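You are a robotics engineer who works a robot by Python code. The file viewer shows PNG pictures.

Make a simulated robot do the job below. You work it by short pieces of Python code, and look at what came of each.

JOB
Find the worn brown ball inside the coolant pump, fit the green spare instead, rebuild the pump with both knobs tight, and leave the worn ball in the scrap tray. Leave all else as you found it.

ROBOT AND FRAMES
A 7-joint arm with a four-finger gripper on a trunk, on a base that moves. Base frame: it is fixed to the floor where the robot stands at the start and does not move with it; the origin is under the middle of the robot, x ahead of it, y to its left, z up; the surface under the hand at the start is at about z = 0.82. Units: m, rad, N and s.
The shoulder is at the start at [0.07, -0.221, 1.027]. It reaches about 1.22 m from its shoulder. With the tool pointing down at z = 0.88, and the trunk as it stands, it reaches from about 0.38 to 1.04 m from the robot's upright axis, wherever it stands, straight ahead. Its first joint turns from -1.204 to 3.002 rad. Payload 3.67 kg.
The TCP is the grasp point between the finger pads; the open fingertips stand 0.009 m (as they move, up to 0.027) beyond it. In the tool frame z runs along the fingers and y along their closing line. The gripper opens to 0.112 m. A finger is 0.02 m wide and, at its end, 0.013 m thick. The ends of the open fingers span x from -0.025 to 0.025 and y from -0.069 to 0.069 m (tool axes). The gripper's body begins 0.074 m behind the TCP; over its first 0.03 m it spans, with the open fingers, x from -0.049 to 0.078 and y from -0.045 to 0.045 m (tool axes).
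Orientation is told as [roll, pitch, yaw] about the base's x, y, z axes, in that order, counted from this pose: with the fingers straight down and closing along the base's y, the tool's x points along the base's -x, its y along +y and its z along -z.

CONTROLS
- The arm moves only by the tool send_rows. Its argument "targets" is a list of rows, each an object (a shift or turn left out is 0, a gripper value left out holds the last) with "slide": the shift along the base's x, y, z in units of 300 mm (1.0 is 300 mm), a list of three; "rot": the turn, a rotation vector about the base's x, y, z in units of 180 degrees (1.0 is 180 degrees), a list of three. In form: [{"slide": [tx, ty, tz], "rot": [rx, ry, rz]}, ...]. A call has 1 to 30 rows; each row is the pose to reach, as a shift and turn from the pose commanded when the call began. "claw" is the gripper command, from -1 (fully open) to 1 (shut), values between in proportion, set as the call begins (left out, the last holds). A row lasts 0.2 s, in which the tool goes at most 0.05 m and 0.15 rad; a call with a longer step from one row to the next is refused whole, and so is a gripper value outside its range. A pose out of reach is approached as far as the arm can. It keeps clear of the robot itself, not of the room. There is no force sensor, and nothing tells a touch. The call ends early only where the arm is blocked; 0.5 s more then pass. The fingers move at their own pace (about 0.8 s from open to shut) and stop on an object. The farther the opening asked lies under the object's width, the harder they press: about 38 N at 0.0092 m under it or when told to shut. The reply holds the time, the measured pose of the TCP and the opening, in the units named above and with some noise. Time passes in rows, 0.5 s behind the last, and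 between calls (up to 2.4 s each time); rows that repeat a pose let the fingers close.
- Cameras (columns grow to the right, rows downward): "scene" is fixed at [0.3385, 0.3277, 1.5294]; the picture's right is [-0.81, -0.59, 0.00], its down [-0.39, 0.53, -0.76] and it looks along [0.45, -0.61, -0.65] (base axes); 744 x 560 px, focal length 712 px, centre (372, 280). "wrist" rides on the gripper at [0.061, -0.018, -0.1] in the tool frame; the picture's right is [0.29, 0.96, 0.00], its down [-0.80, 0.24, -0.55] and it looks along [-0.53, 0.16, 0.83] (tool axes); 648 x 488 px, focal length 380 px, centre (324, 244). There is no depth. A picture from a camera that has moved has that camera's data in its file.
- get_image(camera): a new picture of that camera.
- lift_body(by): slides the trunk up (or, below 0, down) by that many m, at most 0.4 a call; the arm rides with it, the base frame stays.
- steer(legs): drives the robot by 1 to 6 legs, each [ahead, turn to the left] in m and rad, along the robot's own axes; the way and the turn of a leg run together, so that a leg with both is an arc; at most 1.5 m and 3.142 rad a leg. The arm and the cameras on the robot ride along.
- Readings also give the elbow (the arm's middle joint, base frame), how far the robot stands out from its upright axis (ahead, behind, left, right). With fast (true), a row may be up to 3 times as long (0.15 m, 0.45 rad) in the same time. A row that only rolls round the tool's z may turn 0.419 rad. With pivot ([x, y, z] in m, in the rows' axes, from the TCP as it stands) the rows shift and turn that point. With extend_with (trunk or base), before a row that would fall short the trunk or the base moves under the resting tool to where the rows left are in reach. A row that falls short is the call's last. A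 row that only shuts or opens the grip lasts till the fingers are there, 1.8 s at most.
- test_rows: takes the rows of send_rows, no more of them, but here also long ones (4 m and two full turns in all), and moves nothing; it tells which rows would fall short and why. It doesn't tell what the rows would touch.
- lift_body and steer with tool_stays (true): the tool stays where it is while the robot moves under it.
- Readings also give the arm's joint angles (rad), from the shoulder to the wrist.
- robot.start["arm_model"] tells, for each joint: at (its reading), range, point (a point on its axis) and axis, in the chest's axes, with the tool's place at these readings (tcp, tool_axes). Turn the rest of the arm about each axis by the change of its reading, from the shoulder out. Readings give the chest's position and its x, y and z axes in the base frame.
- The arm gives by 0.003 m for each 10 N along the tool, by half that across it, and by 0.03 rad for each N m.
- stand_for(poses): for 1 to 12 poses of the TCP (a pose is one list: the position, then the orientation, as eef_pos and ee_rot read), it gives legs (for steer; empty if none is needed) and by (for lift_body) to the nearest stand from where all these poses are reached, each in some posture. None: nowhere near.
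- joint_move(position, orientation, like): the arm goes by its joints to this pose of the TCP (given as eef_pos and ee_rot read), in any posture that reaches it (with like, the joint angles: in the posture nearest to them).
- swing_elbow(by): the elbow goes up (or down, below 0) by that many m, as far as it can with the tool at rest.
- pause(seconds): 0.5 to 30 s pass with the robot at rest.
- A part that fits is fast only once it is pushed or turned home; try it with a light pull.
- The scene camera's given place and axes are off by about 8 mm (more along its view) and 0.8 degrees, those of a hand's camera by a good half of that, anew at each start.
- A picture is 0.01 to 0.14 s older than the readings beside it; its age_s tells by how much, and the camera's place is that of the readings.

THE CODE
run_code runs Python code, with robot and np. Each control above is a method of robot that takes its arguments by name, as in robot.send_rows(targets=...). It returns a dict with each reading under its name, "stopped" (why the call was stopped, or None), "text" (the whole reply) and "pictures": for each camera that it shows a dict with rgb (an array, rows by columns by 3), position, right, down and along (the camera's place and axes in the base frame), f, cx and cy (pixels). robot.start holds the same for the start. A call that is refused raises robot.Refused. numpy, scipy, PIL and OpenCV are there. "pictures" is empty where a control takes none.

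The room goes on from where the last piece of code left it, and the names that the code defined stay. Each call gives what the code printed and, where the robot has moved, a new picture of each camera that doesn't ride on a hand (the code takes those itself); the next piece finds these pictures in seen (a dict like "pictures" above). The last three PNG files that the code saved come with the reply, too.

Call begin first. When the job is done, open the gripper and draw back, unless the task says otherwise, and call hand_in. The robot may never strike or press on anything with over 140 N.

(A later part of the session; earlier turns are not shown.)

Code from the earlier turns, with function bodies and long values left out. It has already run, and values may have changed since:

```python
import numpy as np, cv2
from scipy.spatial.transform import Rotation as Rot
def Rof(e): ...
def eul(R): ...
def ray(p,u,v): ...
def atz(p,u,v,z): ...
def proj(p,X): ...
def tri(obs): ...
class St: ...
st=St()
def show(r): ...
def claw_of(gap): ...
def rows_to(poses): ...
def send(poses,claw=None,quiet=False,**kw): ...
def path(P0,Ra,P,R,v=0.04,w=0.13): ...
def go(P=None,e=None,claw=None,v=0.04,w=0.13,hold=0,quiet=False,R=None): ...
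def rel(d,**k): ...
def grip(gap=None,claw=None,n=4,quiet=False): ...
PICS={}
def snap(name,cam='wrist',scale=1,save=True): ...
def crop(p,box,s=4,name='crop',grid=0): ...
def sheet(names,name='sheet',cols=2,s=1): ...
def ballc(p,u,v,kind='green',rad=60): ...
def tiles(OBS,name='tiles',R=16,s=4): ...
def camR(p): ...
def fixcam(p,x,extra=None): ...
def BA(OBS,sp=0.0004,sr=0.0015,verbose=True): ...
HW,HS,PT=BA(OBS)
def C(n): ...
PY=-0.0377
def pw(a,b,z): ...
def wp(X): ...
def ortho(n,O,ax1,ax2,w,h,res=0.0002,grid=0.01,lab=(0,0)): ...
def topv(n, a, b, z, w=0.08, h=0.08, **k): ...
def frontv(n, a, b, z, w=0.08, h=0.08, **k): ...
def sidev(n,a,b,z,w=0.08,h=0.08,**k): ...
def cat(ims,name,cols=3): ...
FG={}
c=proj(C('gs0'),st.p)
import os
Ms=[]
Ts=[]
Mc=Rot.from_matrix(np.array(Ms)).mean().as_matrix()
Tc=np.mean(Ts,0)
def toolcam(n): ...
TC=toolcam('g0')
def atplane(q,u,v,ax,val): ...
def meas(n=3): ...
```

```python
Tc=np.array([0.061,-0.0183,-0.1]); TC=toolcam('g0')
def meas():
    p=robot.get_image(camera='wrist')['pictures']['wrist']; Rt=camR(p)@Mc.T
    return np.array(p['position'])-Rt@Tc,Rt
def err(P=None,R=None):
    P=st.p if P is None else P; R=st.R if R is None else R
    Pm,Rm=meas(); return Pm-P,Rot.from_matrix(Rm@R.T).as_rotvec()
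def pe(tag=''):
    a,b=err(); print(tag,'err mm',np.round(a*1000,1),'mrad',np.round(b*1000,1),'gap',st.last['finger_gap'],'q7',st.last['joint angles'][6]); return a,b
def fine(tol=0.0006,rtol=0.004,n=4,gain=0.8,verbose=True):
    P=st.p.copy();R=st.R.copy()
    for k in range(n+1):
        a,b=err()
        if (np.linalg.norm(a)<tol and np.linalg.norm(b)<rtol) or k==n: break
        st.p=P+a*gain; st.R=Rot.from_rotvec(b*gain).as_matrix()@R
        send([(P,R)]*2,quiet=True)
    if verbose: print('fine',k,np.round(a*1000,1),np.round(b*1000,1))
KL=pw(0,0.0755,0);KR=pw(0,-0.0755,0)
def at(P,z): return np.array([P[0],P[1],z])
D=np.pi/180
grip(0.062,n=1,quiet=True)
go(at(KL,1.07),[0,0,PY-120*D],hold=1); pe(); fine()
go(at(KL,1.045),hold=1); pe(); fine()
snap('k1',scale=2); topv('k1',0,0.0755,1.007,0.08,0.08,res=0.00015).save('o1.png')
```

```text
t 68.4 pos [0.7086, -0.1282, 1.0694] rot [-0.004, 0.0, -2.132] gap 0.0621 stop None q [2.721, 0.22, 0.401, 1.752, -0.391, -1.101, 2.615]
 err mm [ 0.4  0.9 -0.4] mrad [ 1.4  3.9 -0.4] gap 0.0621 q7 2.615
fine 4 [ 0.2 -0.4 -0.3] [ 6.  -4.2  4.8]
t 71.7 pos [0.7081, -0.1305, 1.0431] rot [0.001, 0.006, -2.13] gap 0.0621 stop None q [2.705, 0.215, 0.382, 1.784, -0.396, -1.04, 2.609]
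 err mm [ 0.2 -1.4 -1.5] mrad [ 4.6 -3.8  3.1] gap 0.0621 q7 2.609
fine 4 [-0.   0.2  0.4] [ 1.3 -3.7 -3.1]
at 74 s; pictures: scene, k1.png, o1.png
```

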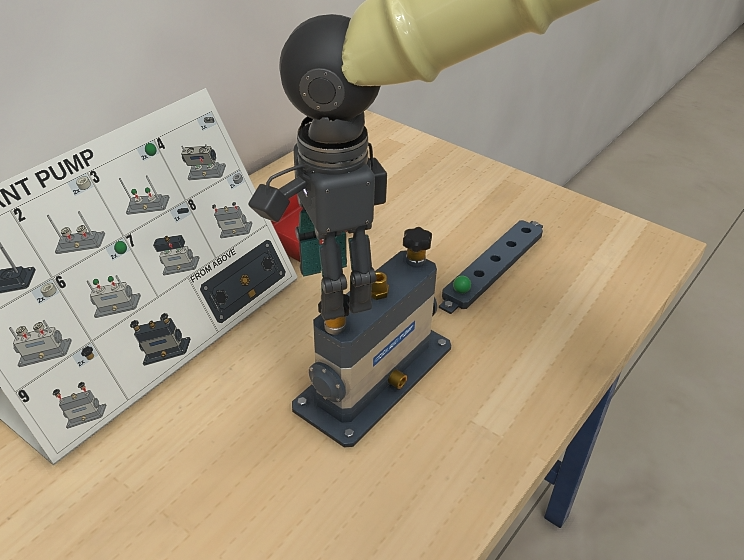

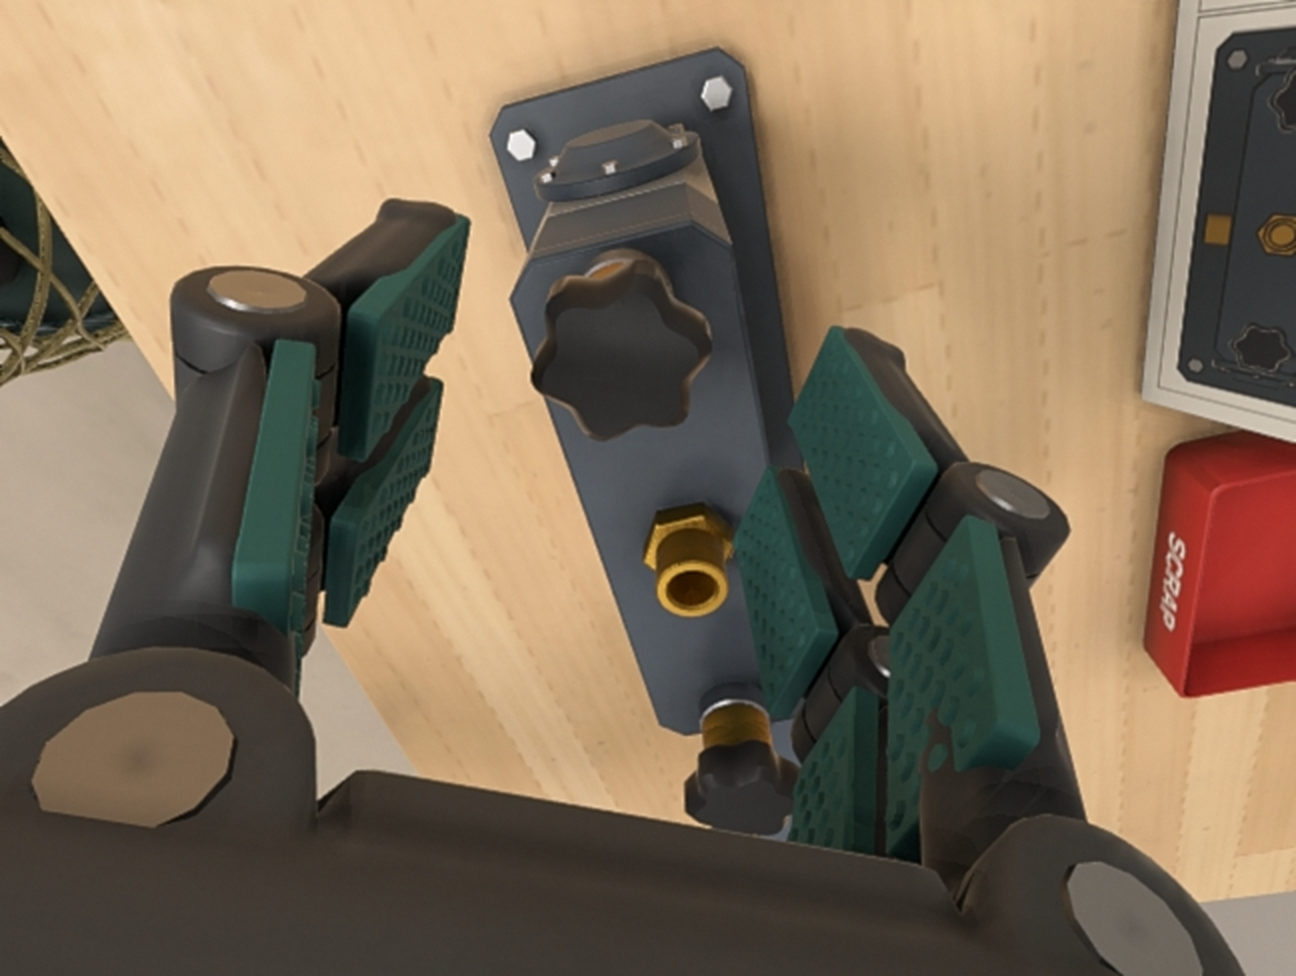

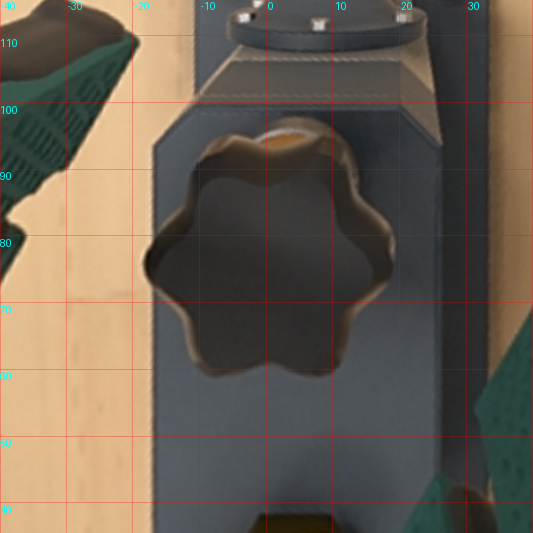

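```python
def fine(tol=0.0006,n=3,gain=0.8,rgain=0.0,verbose=True):
    P=st.p.copy();R=st.R.copy()
    for k in range(n+1):
        a,b=err()
        if np.linalg.norm(a)<tol or k==n: break
        st.p=P+a*gain; st.R=Rot.from_rotvec(b*rgain).as_matrix()@R
        send([(P,R)]*2,quiet=True)
    if verbose: print('fine',k,np.round(a*1000,1),np.round(b*1000,1))
def twist(ang,dz=0,w=0.14,hold=1,claw=None):
    n=max(1,int(np.ceil(abs(ang)/w)))
    ps=[(st.p+np.array([0,0,dz*k/n]),Rot.from_rotvec([0,0,ang*k/n]).as_matrix()@st.R) for k in range(1,n+1)]
    return send(ps+[ps[-1]]*hold,claw,quiet=True)
go(at(KL,1.009),v=0.015,hold=1); fine()
snap('k2',save=False)
grip(claw=1,n=3); pe('gripped'); snap('k3',save=False)
twist(60*D); pe('60'); snap('k4',save=False)
sheet(['k2','k3','k4'],'s1')
```

```text
t 75.3 pos [0.7086, -0.1295, 1.0074] rot [0.002, 0.005, -2.134] gap 0.0621 stop None q [2.67, 0.208, 0.374, 1.812, -0.415, -0.981, 2.63]
fine 3 [ 0.6 -0.3 -1.1] [ 1.6 -3.8 -0.3]
t 78.2 pos [0.7076, -0.1273, 1.0088] rot [0.0, 0.005, -2.134] gap 0.0353 stop None q [2.672, 0.204, 0.374, 1.812, -0.41, -0.983, 2.628]
gripped err mm [-0.5 -0.1  0.2] mrad [ 3.7 -2.5 -2.6] gap 0.0353 q7 2.628
60 err mm [0.6 0.5 0. ] mrad [ 2.5  0.9 -1.4] gap 0.0353 q7 1.808
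at 80 s; pictures: scene, s1.png
```

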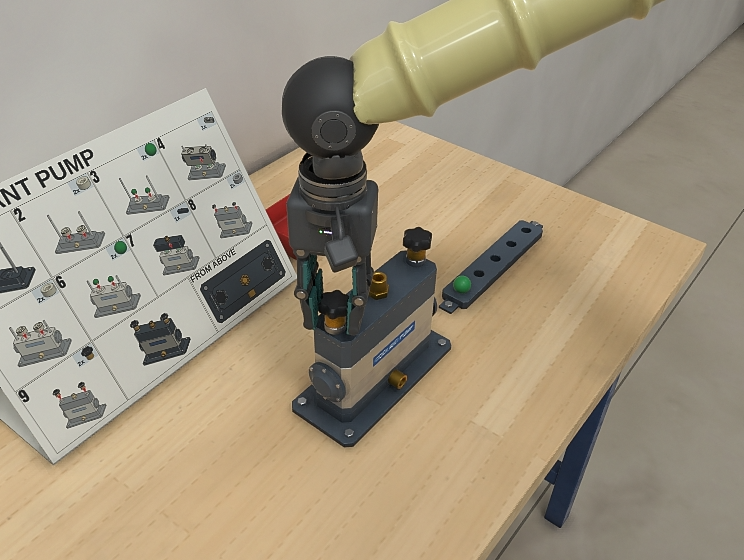

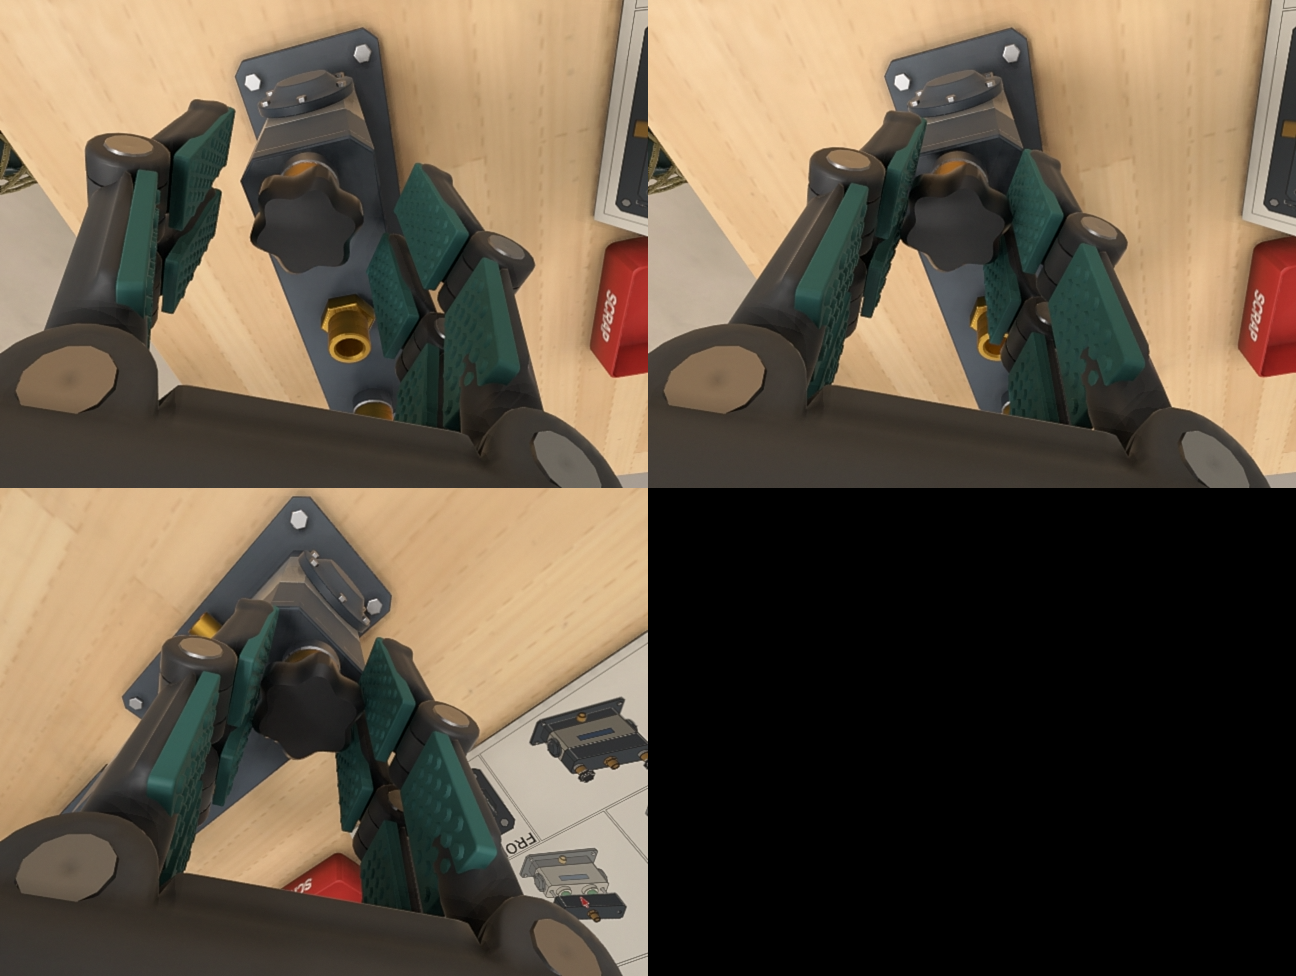

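```python
for k in range(4):
    twist(60*D,dz=0.0003); pe(str(120+60*k)); snap(f'k{5+k}',save=False)
sheet(['k5','k6','k7','k8'],'s1'); print(st.p,st.last['joint angles'])
```

```text
120 err mm [-0.9  0.5  0.1] mrad [-0.9  3.2 -4.9] gap 0.0353 q7 0.908
180 err mm [-0.8 -0.2  0.1] mrad [-4.2  1.4 -2.9] gap 0.0353 q7 -0.054
240 err mm [ 0.5  1.  -0.3] mrad [-1.7 -0.5 -2.7] gap 0.0353 q7 -1.045
300 err mm [0.  1.2 0.6] mrad [ 1.2 -2.4 -0.1] gap 0.0353 q7 -2.054
[ 0.708  -0.1286  1.0102] [2.112, 0.691, 1.267, 1.812, -1.162, -1.531, -2.054]
at 88 s; pictures: scene, s1.png
```

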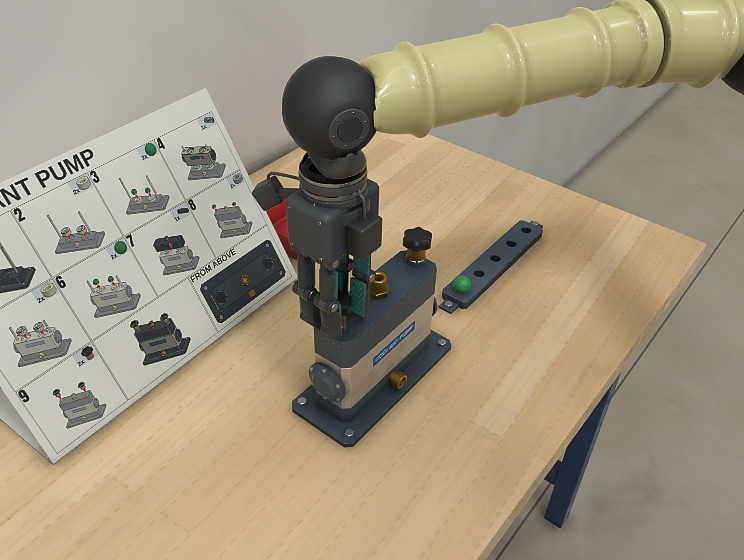

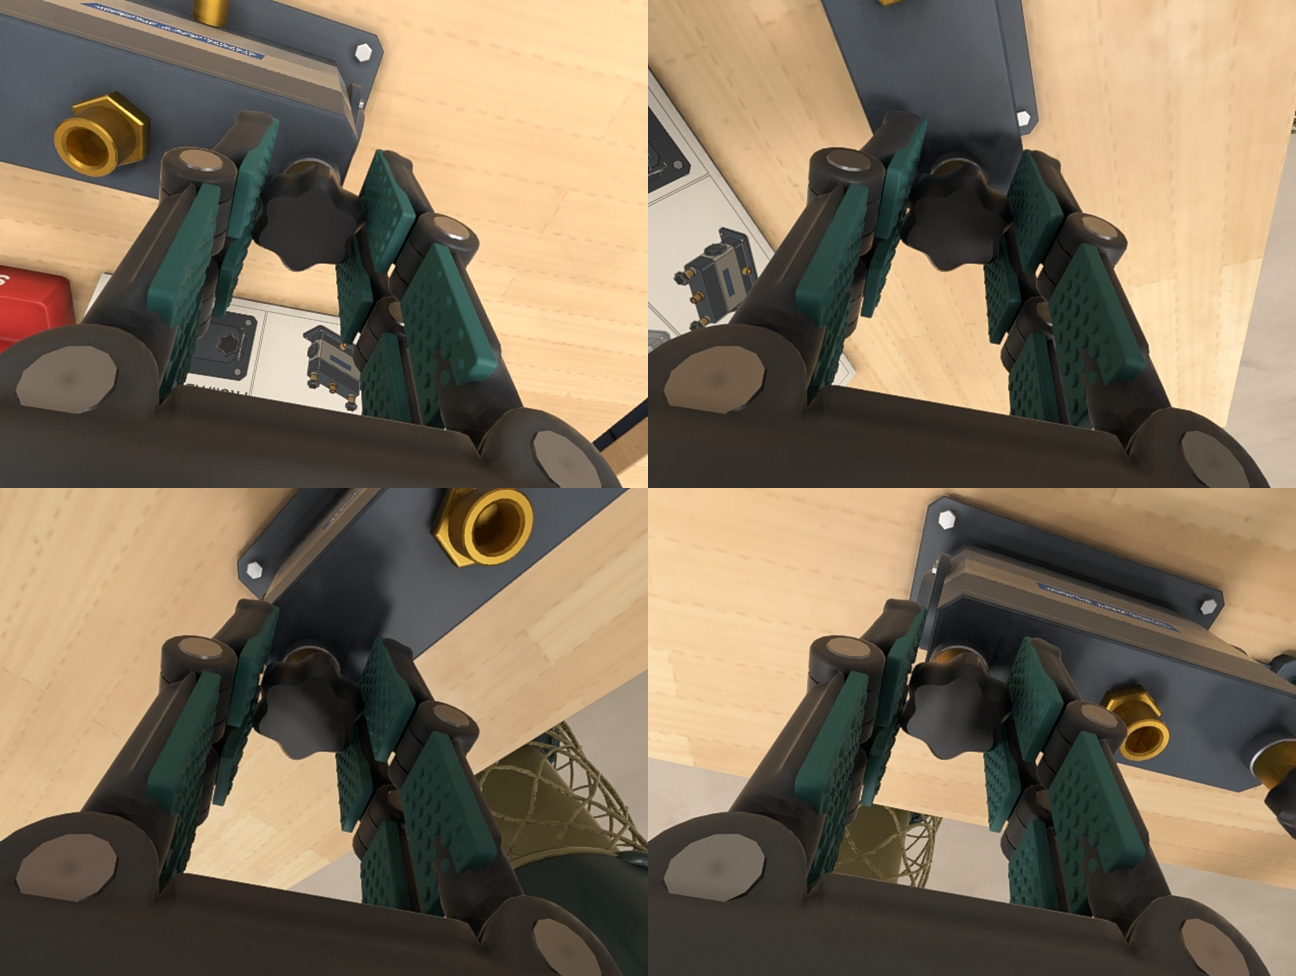

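```python
def pulltest(d=0.004):
    z0=meas()[0][2]; rel([0,0,d],v=0.004,hold=1,quiet=True); z1=meas()[0][2]
    print('pull: rose %.1f of %.1f mm'%((z1-z0)*1000,d*1000),'z0 %.4f'%z0); return z1-z0
u=pulltest(); snap('k9',save=False)
if u<0.0028:
    rel([0,0,-0.004],quiet=True,hold=1)
    grip(0.055,n=2,quiet=True); twist(-300*D,w=0.3); fine(); snap('k10',save=False); print(st.last['joint angles'])
    sheet(['k2','k10','k8','k9'],'s1')
```

```text
pull: rose 0.0 of 4.0 mm z0 1.0108
fine 1 [ 0.4  0.3 -0.4] [ 7.5 -0.3 -1.9]
[2.665, 0.223, 0.393, 1.812, -0.435, -0.991, 2.649]
at 94 s; pictures: scene, s1.png
```

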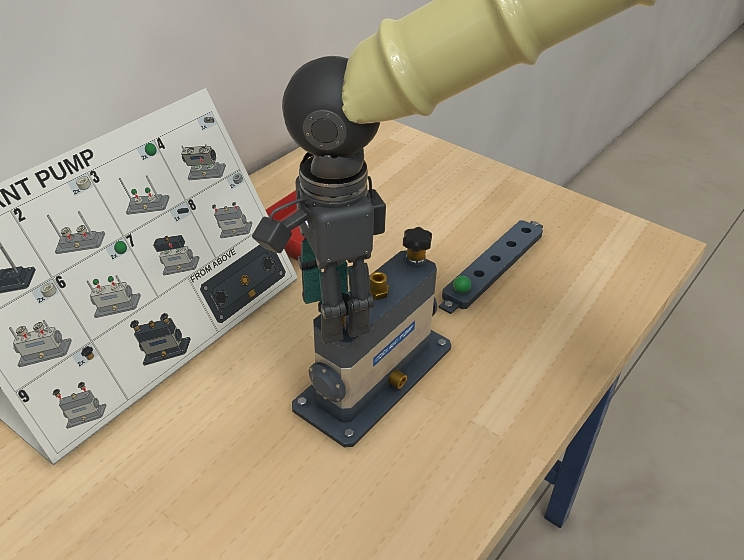

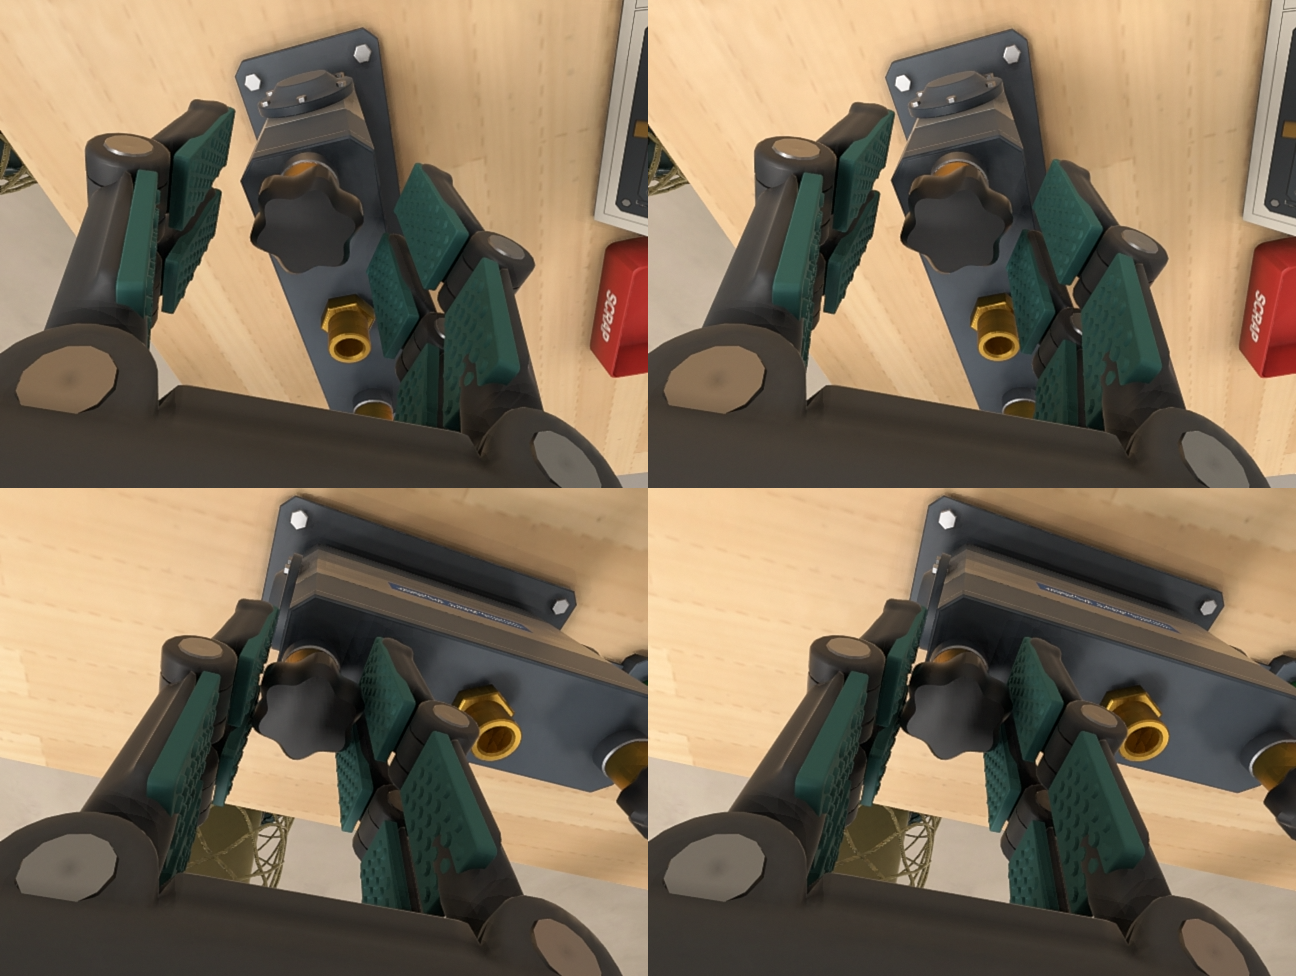

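```python
def unscrew_stroke(total,bias=0.003,pitch=0.002):
    grip(claw=1,n=2,quiet=True); z0=meas()[0][2]; g=st.last['finger_gap']
    rel([0,0,bias],quiet=True)
    zs=[]
    for k in range(5):
        twist(60*D,dz=pitch/6,w=0.18,hold=0); total+=60
        a,b=err(); zs.append(round((st.p[2]+a[2]-z0)*1000,1))
        if st.last['stopped']: return total,None
        if zs[-1]>(k+1)*pitch/6*1000+bias*1000*0.55:
            print(total,'z0 %.4f'%z0,g,zs,'maybe free'); return total,True
    print(total,'z0 %.4f'%z0,g,zs,np.round(a*1000,1),np.round(b*1000,1))
    rel([0,0,zs[-1]/1000+z0-st.p[2]],quiet=True)
    grip(0.055,n=2,quiet=True); twist(-300*D,w=0.3); fine(verbose=False)
    return total,False
tot=300
for s_ in range(3):
    tot,free=unscrew_stroke(tot)
    if free is not False: break
snap('k11',scale=2)
```

```text
600 z0 1.0092 0.0352 [np.float64(1.3), np.float64(0.9), np.float64(0.9), np.float64(1.6), np.float64(1.0)] [ 0.7 -0.2 -4.8] [ 1.4 -4.4  1.7]
900 z0 1.0106 0.0352 [np.float64(0.5), np.float64(0.5), np.float64(-0.0), np.float64(1.4), np.float64(1.4)] [-0.7 -0.  -2.8] [-1.3  1.5 -0.2]
1200 z0 1.0130 0.0351 [np.float64(-0.7), np.float64(0.4), np.float64(0.3), np.float64(0.7), np.float64(1.2)] [-1.8  1.4 -2.4] [3.  0.6 1.8]
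at 144 s; pictures: scene, k11.png
```

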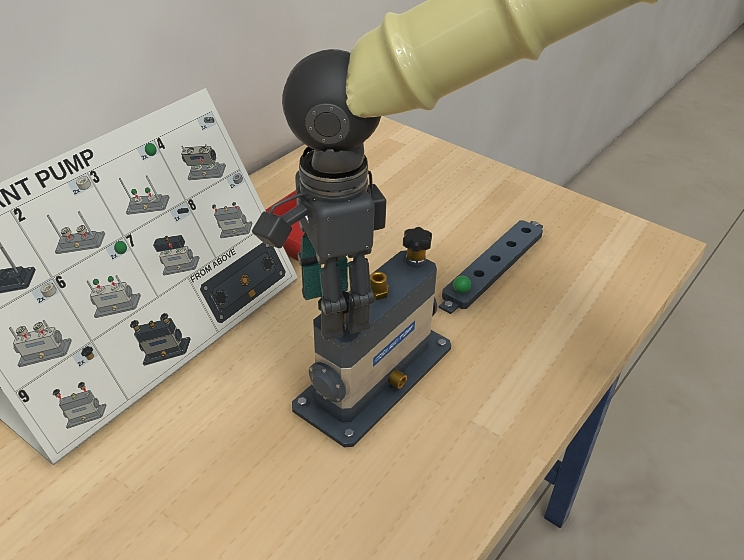

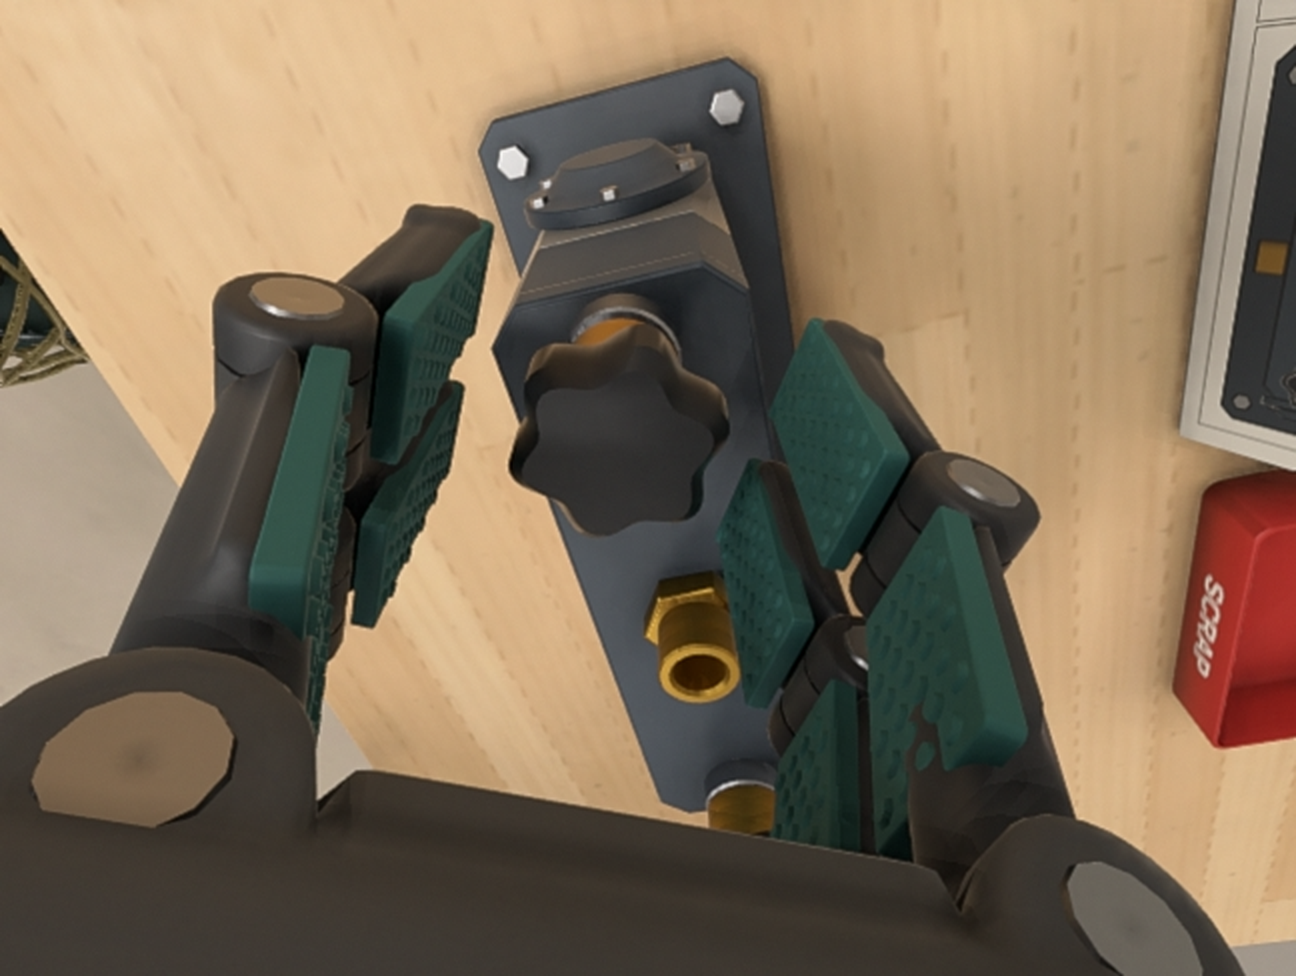

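```python
def unscrew_stroke(total,bias=0.003,pitch=0.0015):
    grip(claw=1,n=2,quiet=True); z0=meas()[0][2]; g=st.last['finger_gap']; zc=st.p[2]
    rel([0,0,bias],quiet=True)
    zs=[]
    for k in range(5):
        twist(60*D,dz=pitch/6,w=0.18,hold=0); total+=60
        a,b=err(); zs.append(float(round((st.p[2]+a[2]-z0)*1000,1)))
        if st.last['stopped']: return total,None
    rel([0,0,0.002],quiet=True); a,b=err(); zp=(st.p[2]+a[2]-z0)*1000
    print(total,'z0 %.4f'%z0,g,zs,'pull %.1f'%zp,np.round(a*1000,1),np.round(b*1000,1))
    if zp>3.6: return total,True
    go(at(st.p,zc+pitch*5/6),quiet=True)
    grip(0.055,n=2,quiet=True); twist(-300*D,w=0.3); fine(verbose=False)
    return total,False
for s_ in range(4):
    tot,free=unscrew_stroke(tot)
    if free is not False: break
print(free); snap('k12',scale=2)
```

```text
1500 z0 1.0153 0.0357 [-0.4, -0.6, 0.8, 1.3, 2.4] pull 5.2 [-1.3  0.2  0.1] [ 1.6 -3.7 -5.4]
True
at 154 s; pictures: scene, k12.png
```

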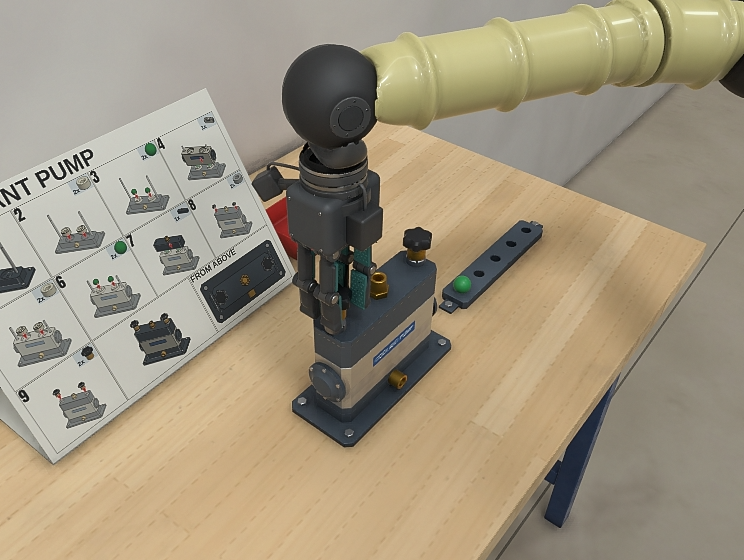

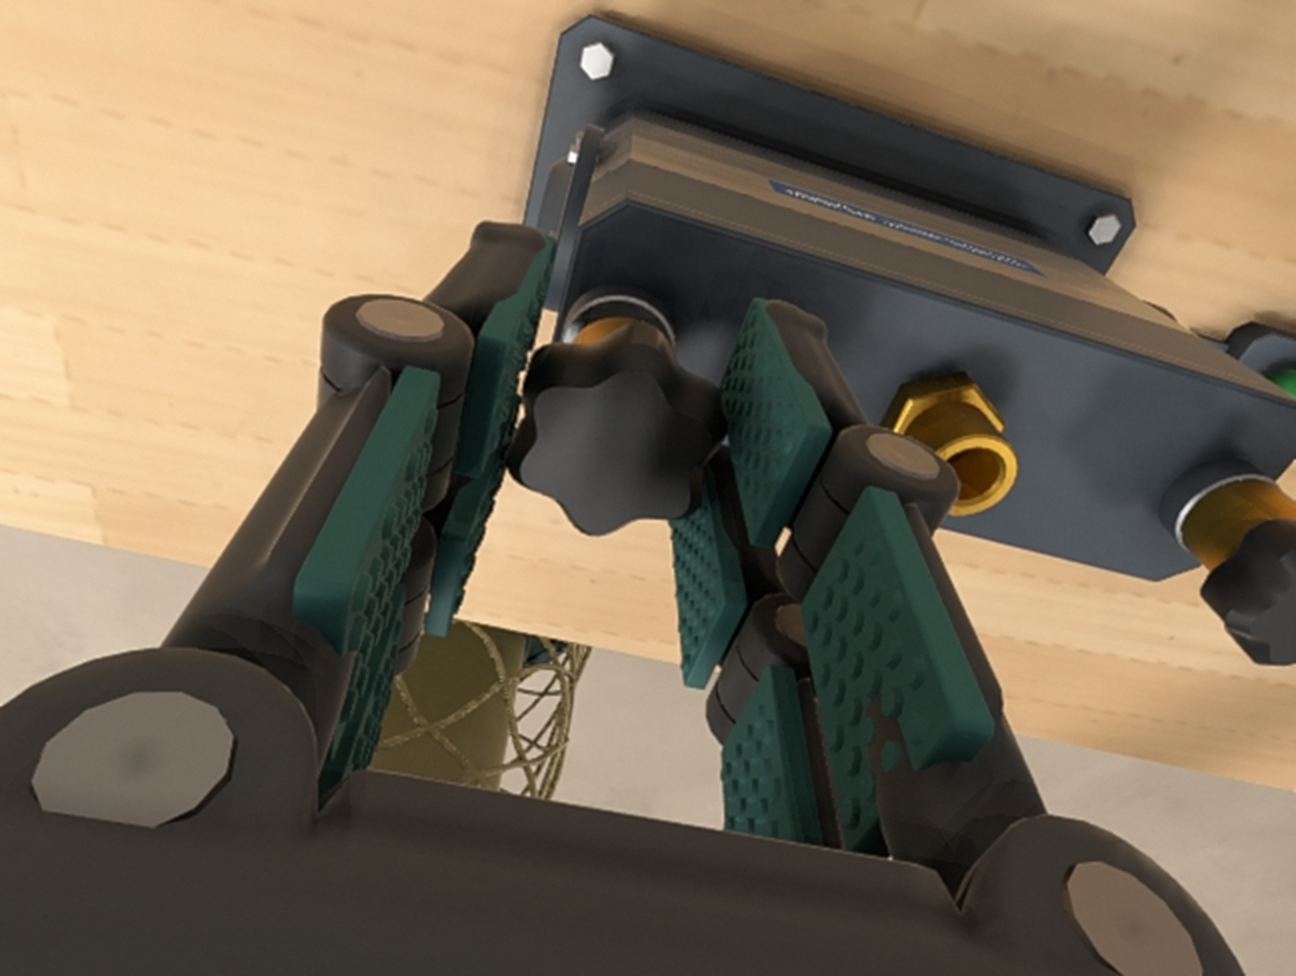

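```python
u=pulltest(0.005)
if u>0.003:
    rel([0,0,0.01],v=0.004,quiet=True); pe()
    rel([0,0,0.03],v=0.01,quiet=True); pe()
    twist(-180*D,w=0.25); pe()
snap('k13',scale=2); snap('k13s',cam='scene',save=False); crop('k13s',(270,200,430,360),6,'crop')
```

```text
pull: rose 5.1 of 5.0 mm z0 1.0205
 err mm [ 0.6 -0.5  1.3] mrad [-0.6 -4.7 -4.4] gap 0.0352 q7 -2.051
 err mm [-1.1 -0.4  1.5] mrad [-0.3 -3.6 -6. ] gap 0.0352 q7 -2.063
 err mm [1.8 1.2 0.2] mrad [ 0.5  4.6 -2.4] gap 0.0352 q7 0.887
at 160 s; pictures: scene, k13.png, crop.png
```

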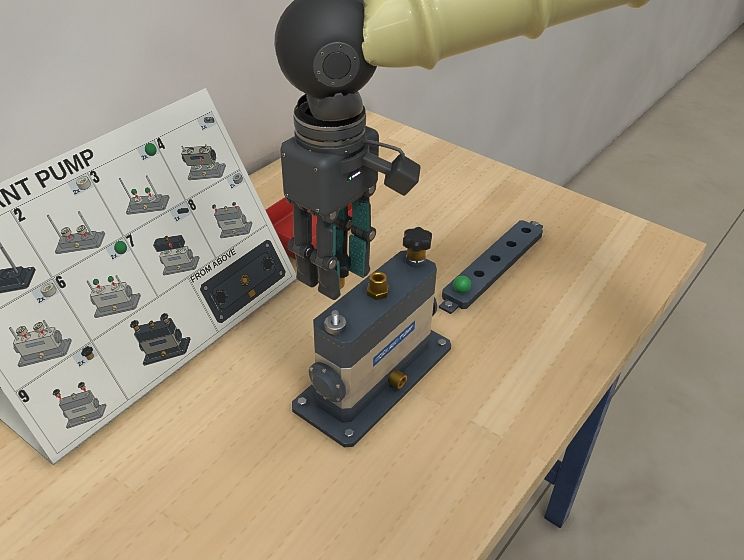

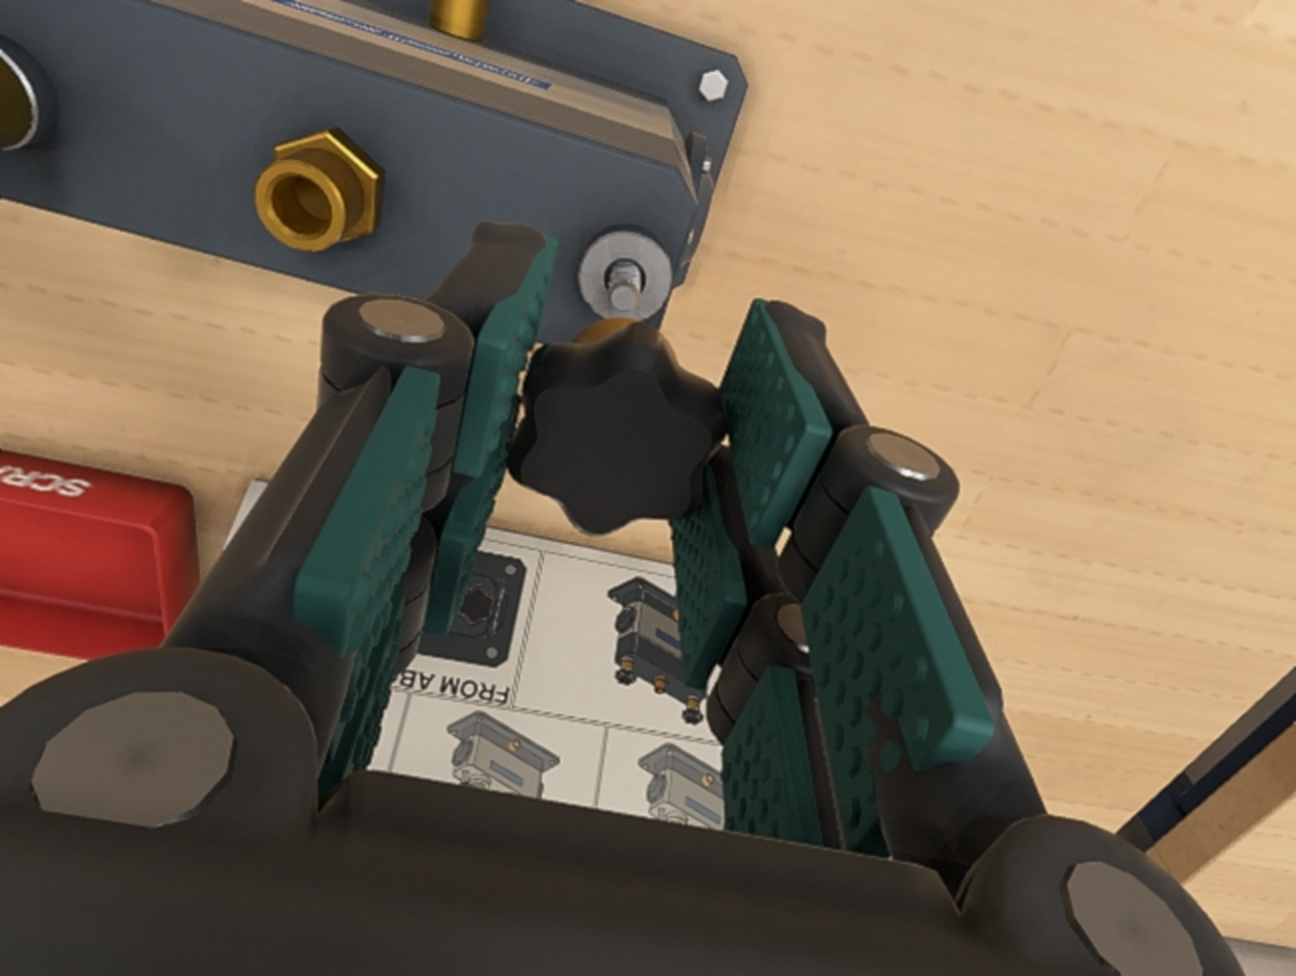

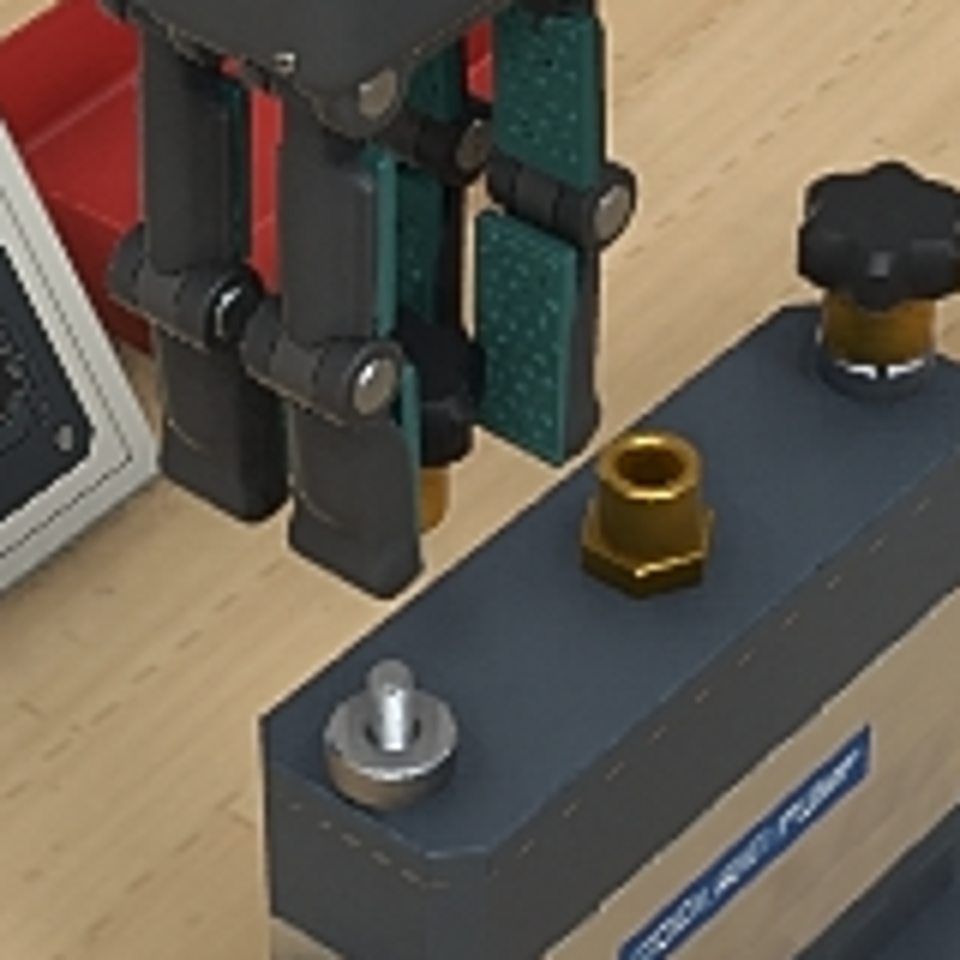

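```python
q=C('S')
for n,(u,v) in dict(c1=(706,244),c2=(487,559),back=(365,110),board1=(297,279),board2=(53,464),tray2=(303,263),tray3=(360,222),bl=(0,559)).items(): print(n,atz(q,u,v,0.82))
KLT=np.array([0.56,-0.09,0])
go(at(KLT,1.06),[0,0,PY],quiet=True)
go(at(KLT,0.875),hold=1,quiet=True); fine(); snap('p1',save=False)
def descend(zmin,step=0.002,thr=0.0016,verbose=True):
    log=[]; e0=err()[0][2]
    while st.p[2]>zmin+1e-6:
        rel([0,0,-min(step,st.p[2]-zmin)],quiet=True); a,b=err(); log.append((float(round(st.p[2],4)),float(round((st.p[2]+a[2]),4))))
        if a[2]-e0>thr or st.last['stopped']: break
    if verbose: print(log)
    return st.p[2]+a[2]
go(at(KLT,0.861),v=0.01,quiet=True)
descend(0.845); snap('p2',scale=2)
```

```text
c1 [ 0.4446 -0.7652  0.82  ]
c2 [ 0.4629 -0.0714  0.82  ]
back [ 1.1602 -0.7917  0.82  ]
board1 [ 0.9139 -0.2907  0.82  ]
board2 [0.9201 0.1287 0.82  ]
tray2 [ 0.9317 -0.3254  0.82  ]
tray3 [ 0.9272 -0.4662  0.82  ]
bl [0.8638 0.2306 0.82  ]
fine 3 [-0.8 -0.1 -0. ] [-1.2  3.3 -1.3]
[(0.859, 0.8608), (0.857, 0.857), (0.855, 0.8581), (0.853, 0.8581)]
at 167 s; pictures: scene, p2.png
```

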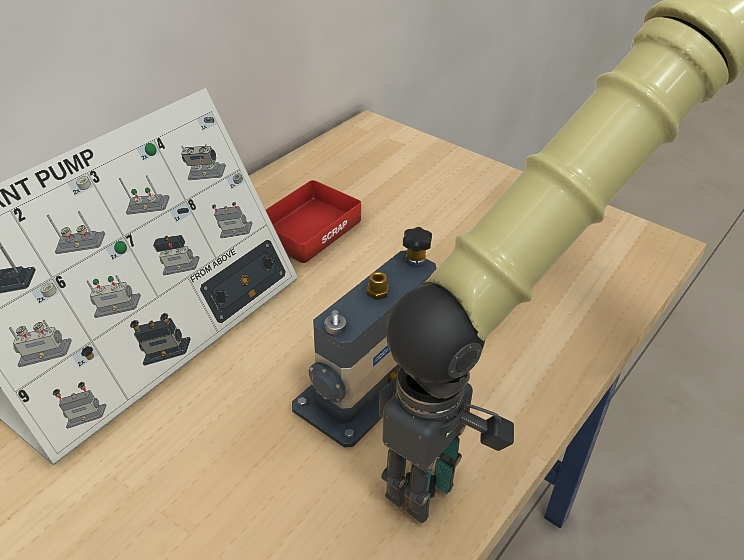

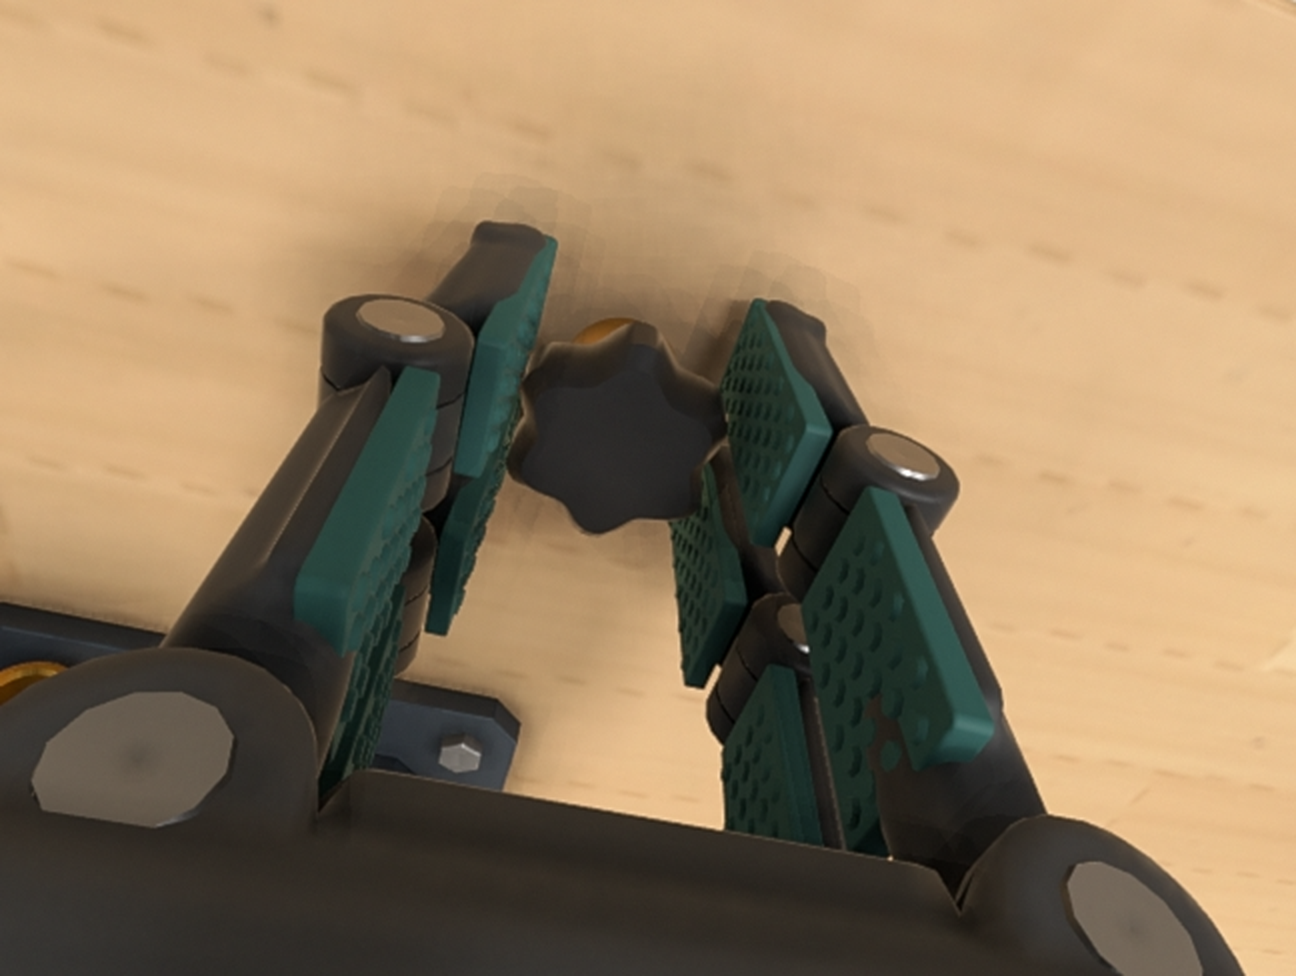

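```python
go(at(KLT,0.857),quiet=True,hold=1); pe()
grip(0.040,n=2,quiet=True); grip(0.058,n=2,quiet=True); snap('p3',save=False)
go(at(KLT,0.92),v=0.015,quiet=True); snap('p4',save=False)
go(at(KLT,1.05),quiet=True)
go(at(KL,1.03),[0,0,PY],quiet=True,hold=1); fine(); snap('p5',save=False)
sheet(['p3','p4','p5'],'s1')
topv('p5',0,0.0755,0.976,0.06,0.06,res=0.0001).save('o1.png')
```

```text
err mm [-0.6  2.6  2.5] mrad [-0.1  4.1 -2.2] gap 0.0352 q7 1.279
fine 3 [-0.4 -1.   1.9] [ 1.4  3.2 -0.3]
at 176 s; pictures: scene, s1.png, o1.png
```

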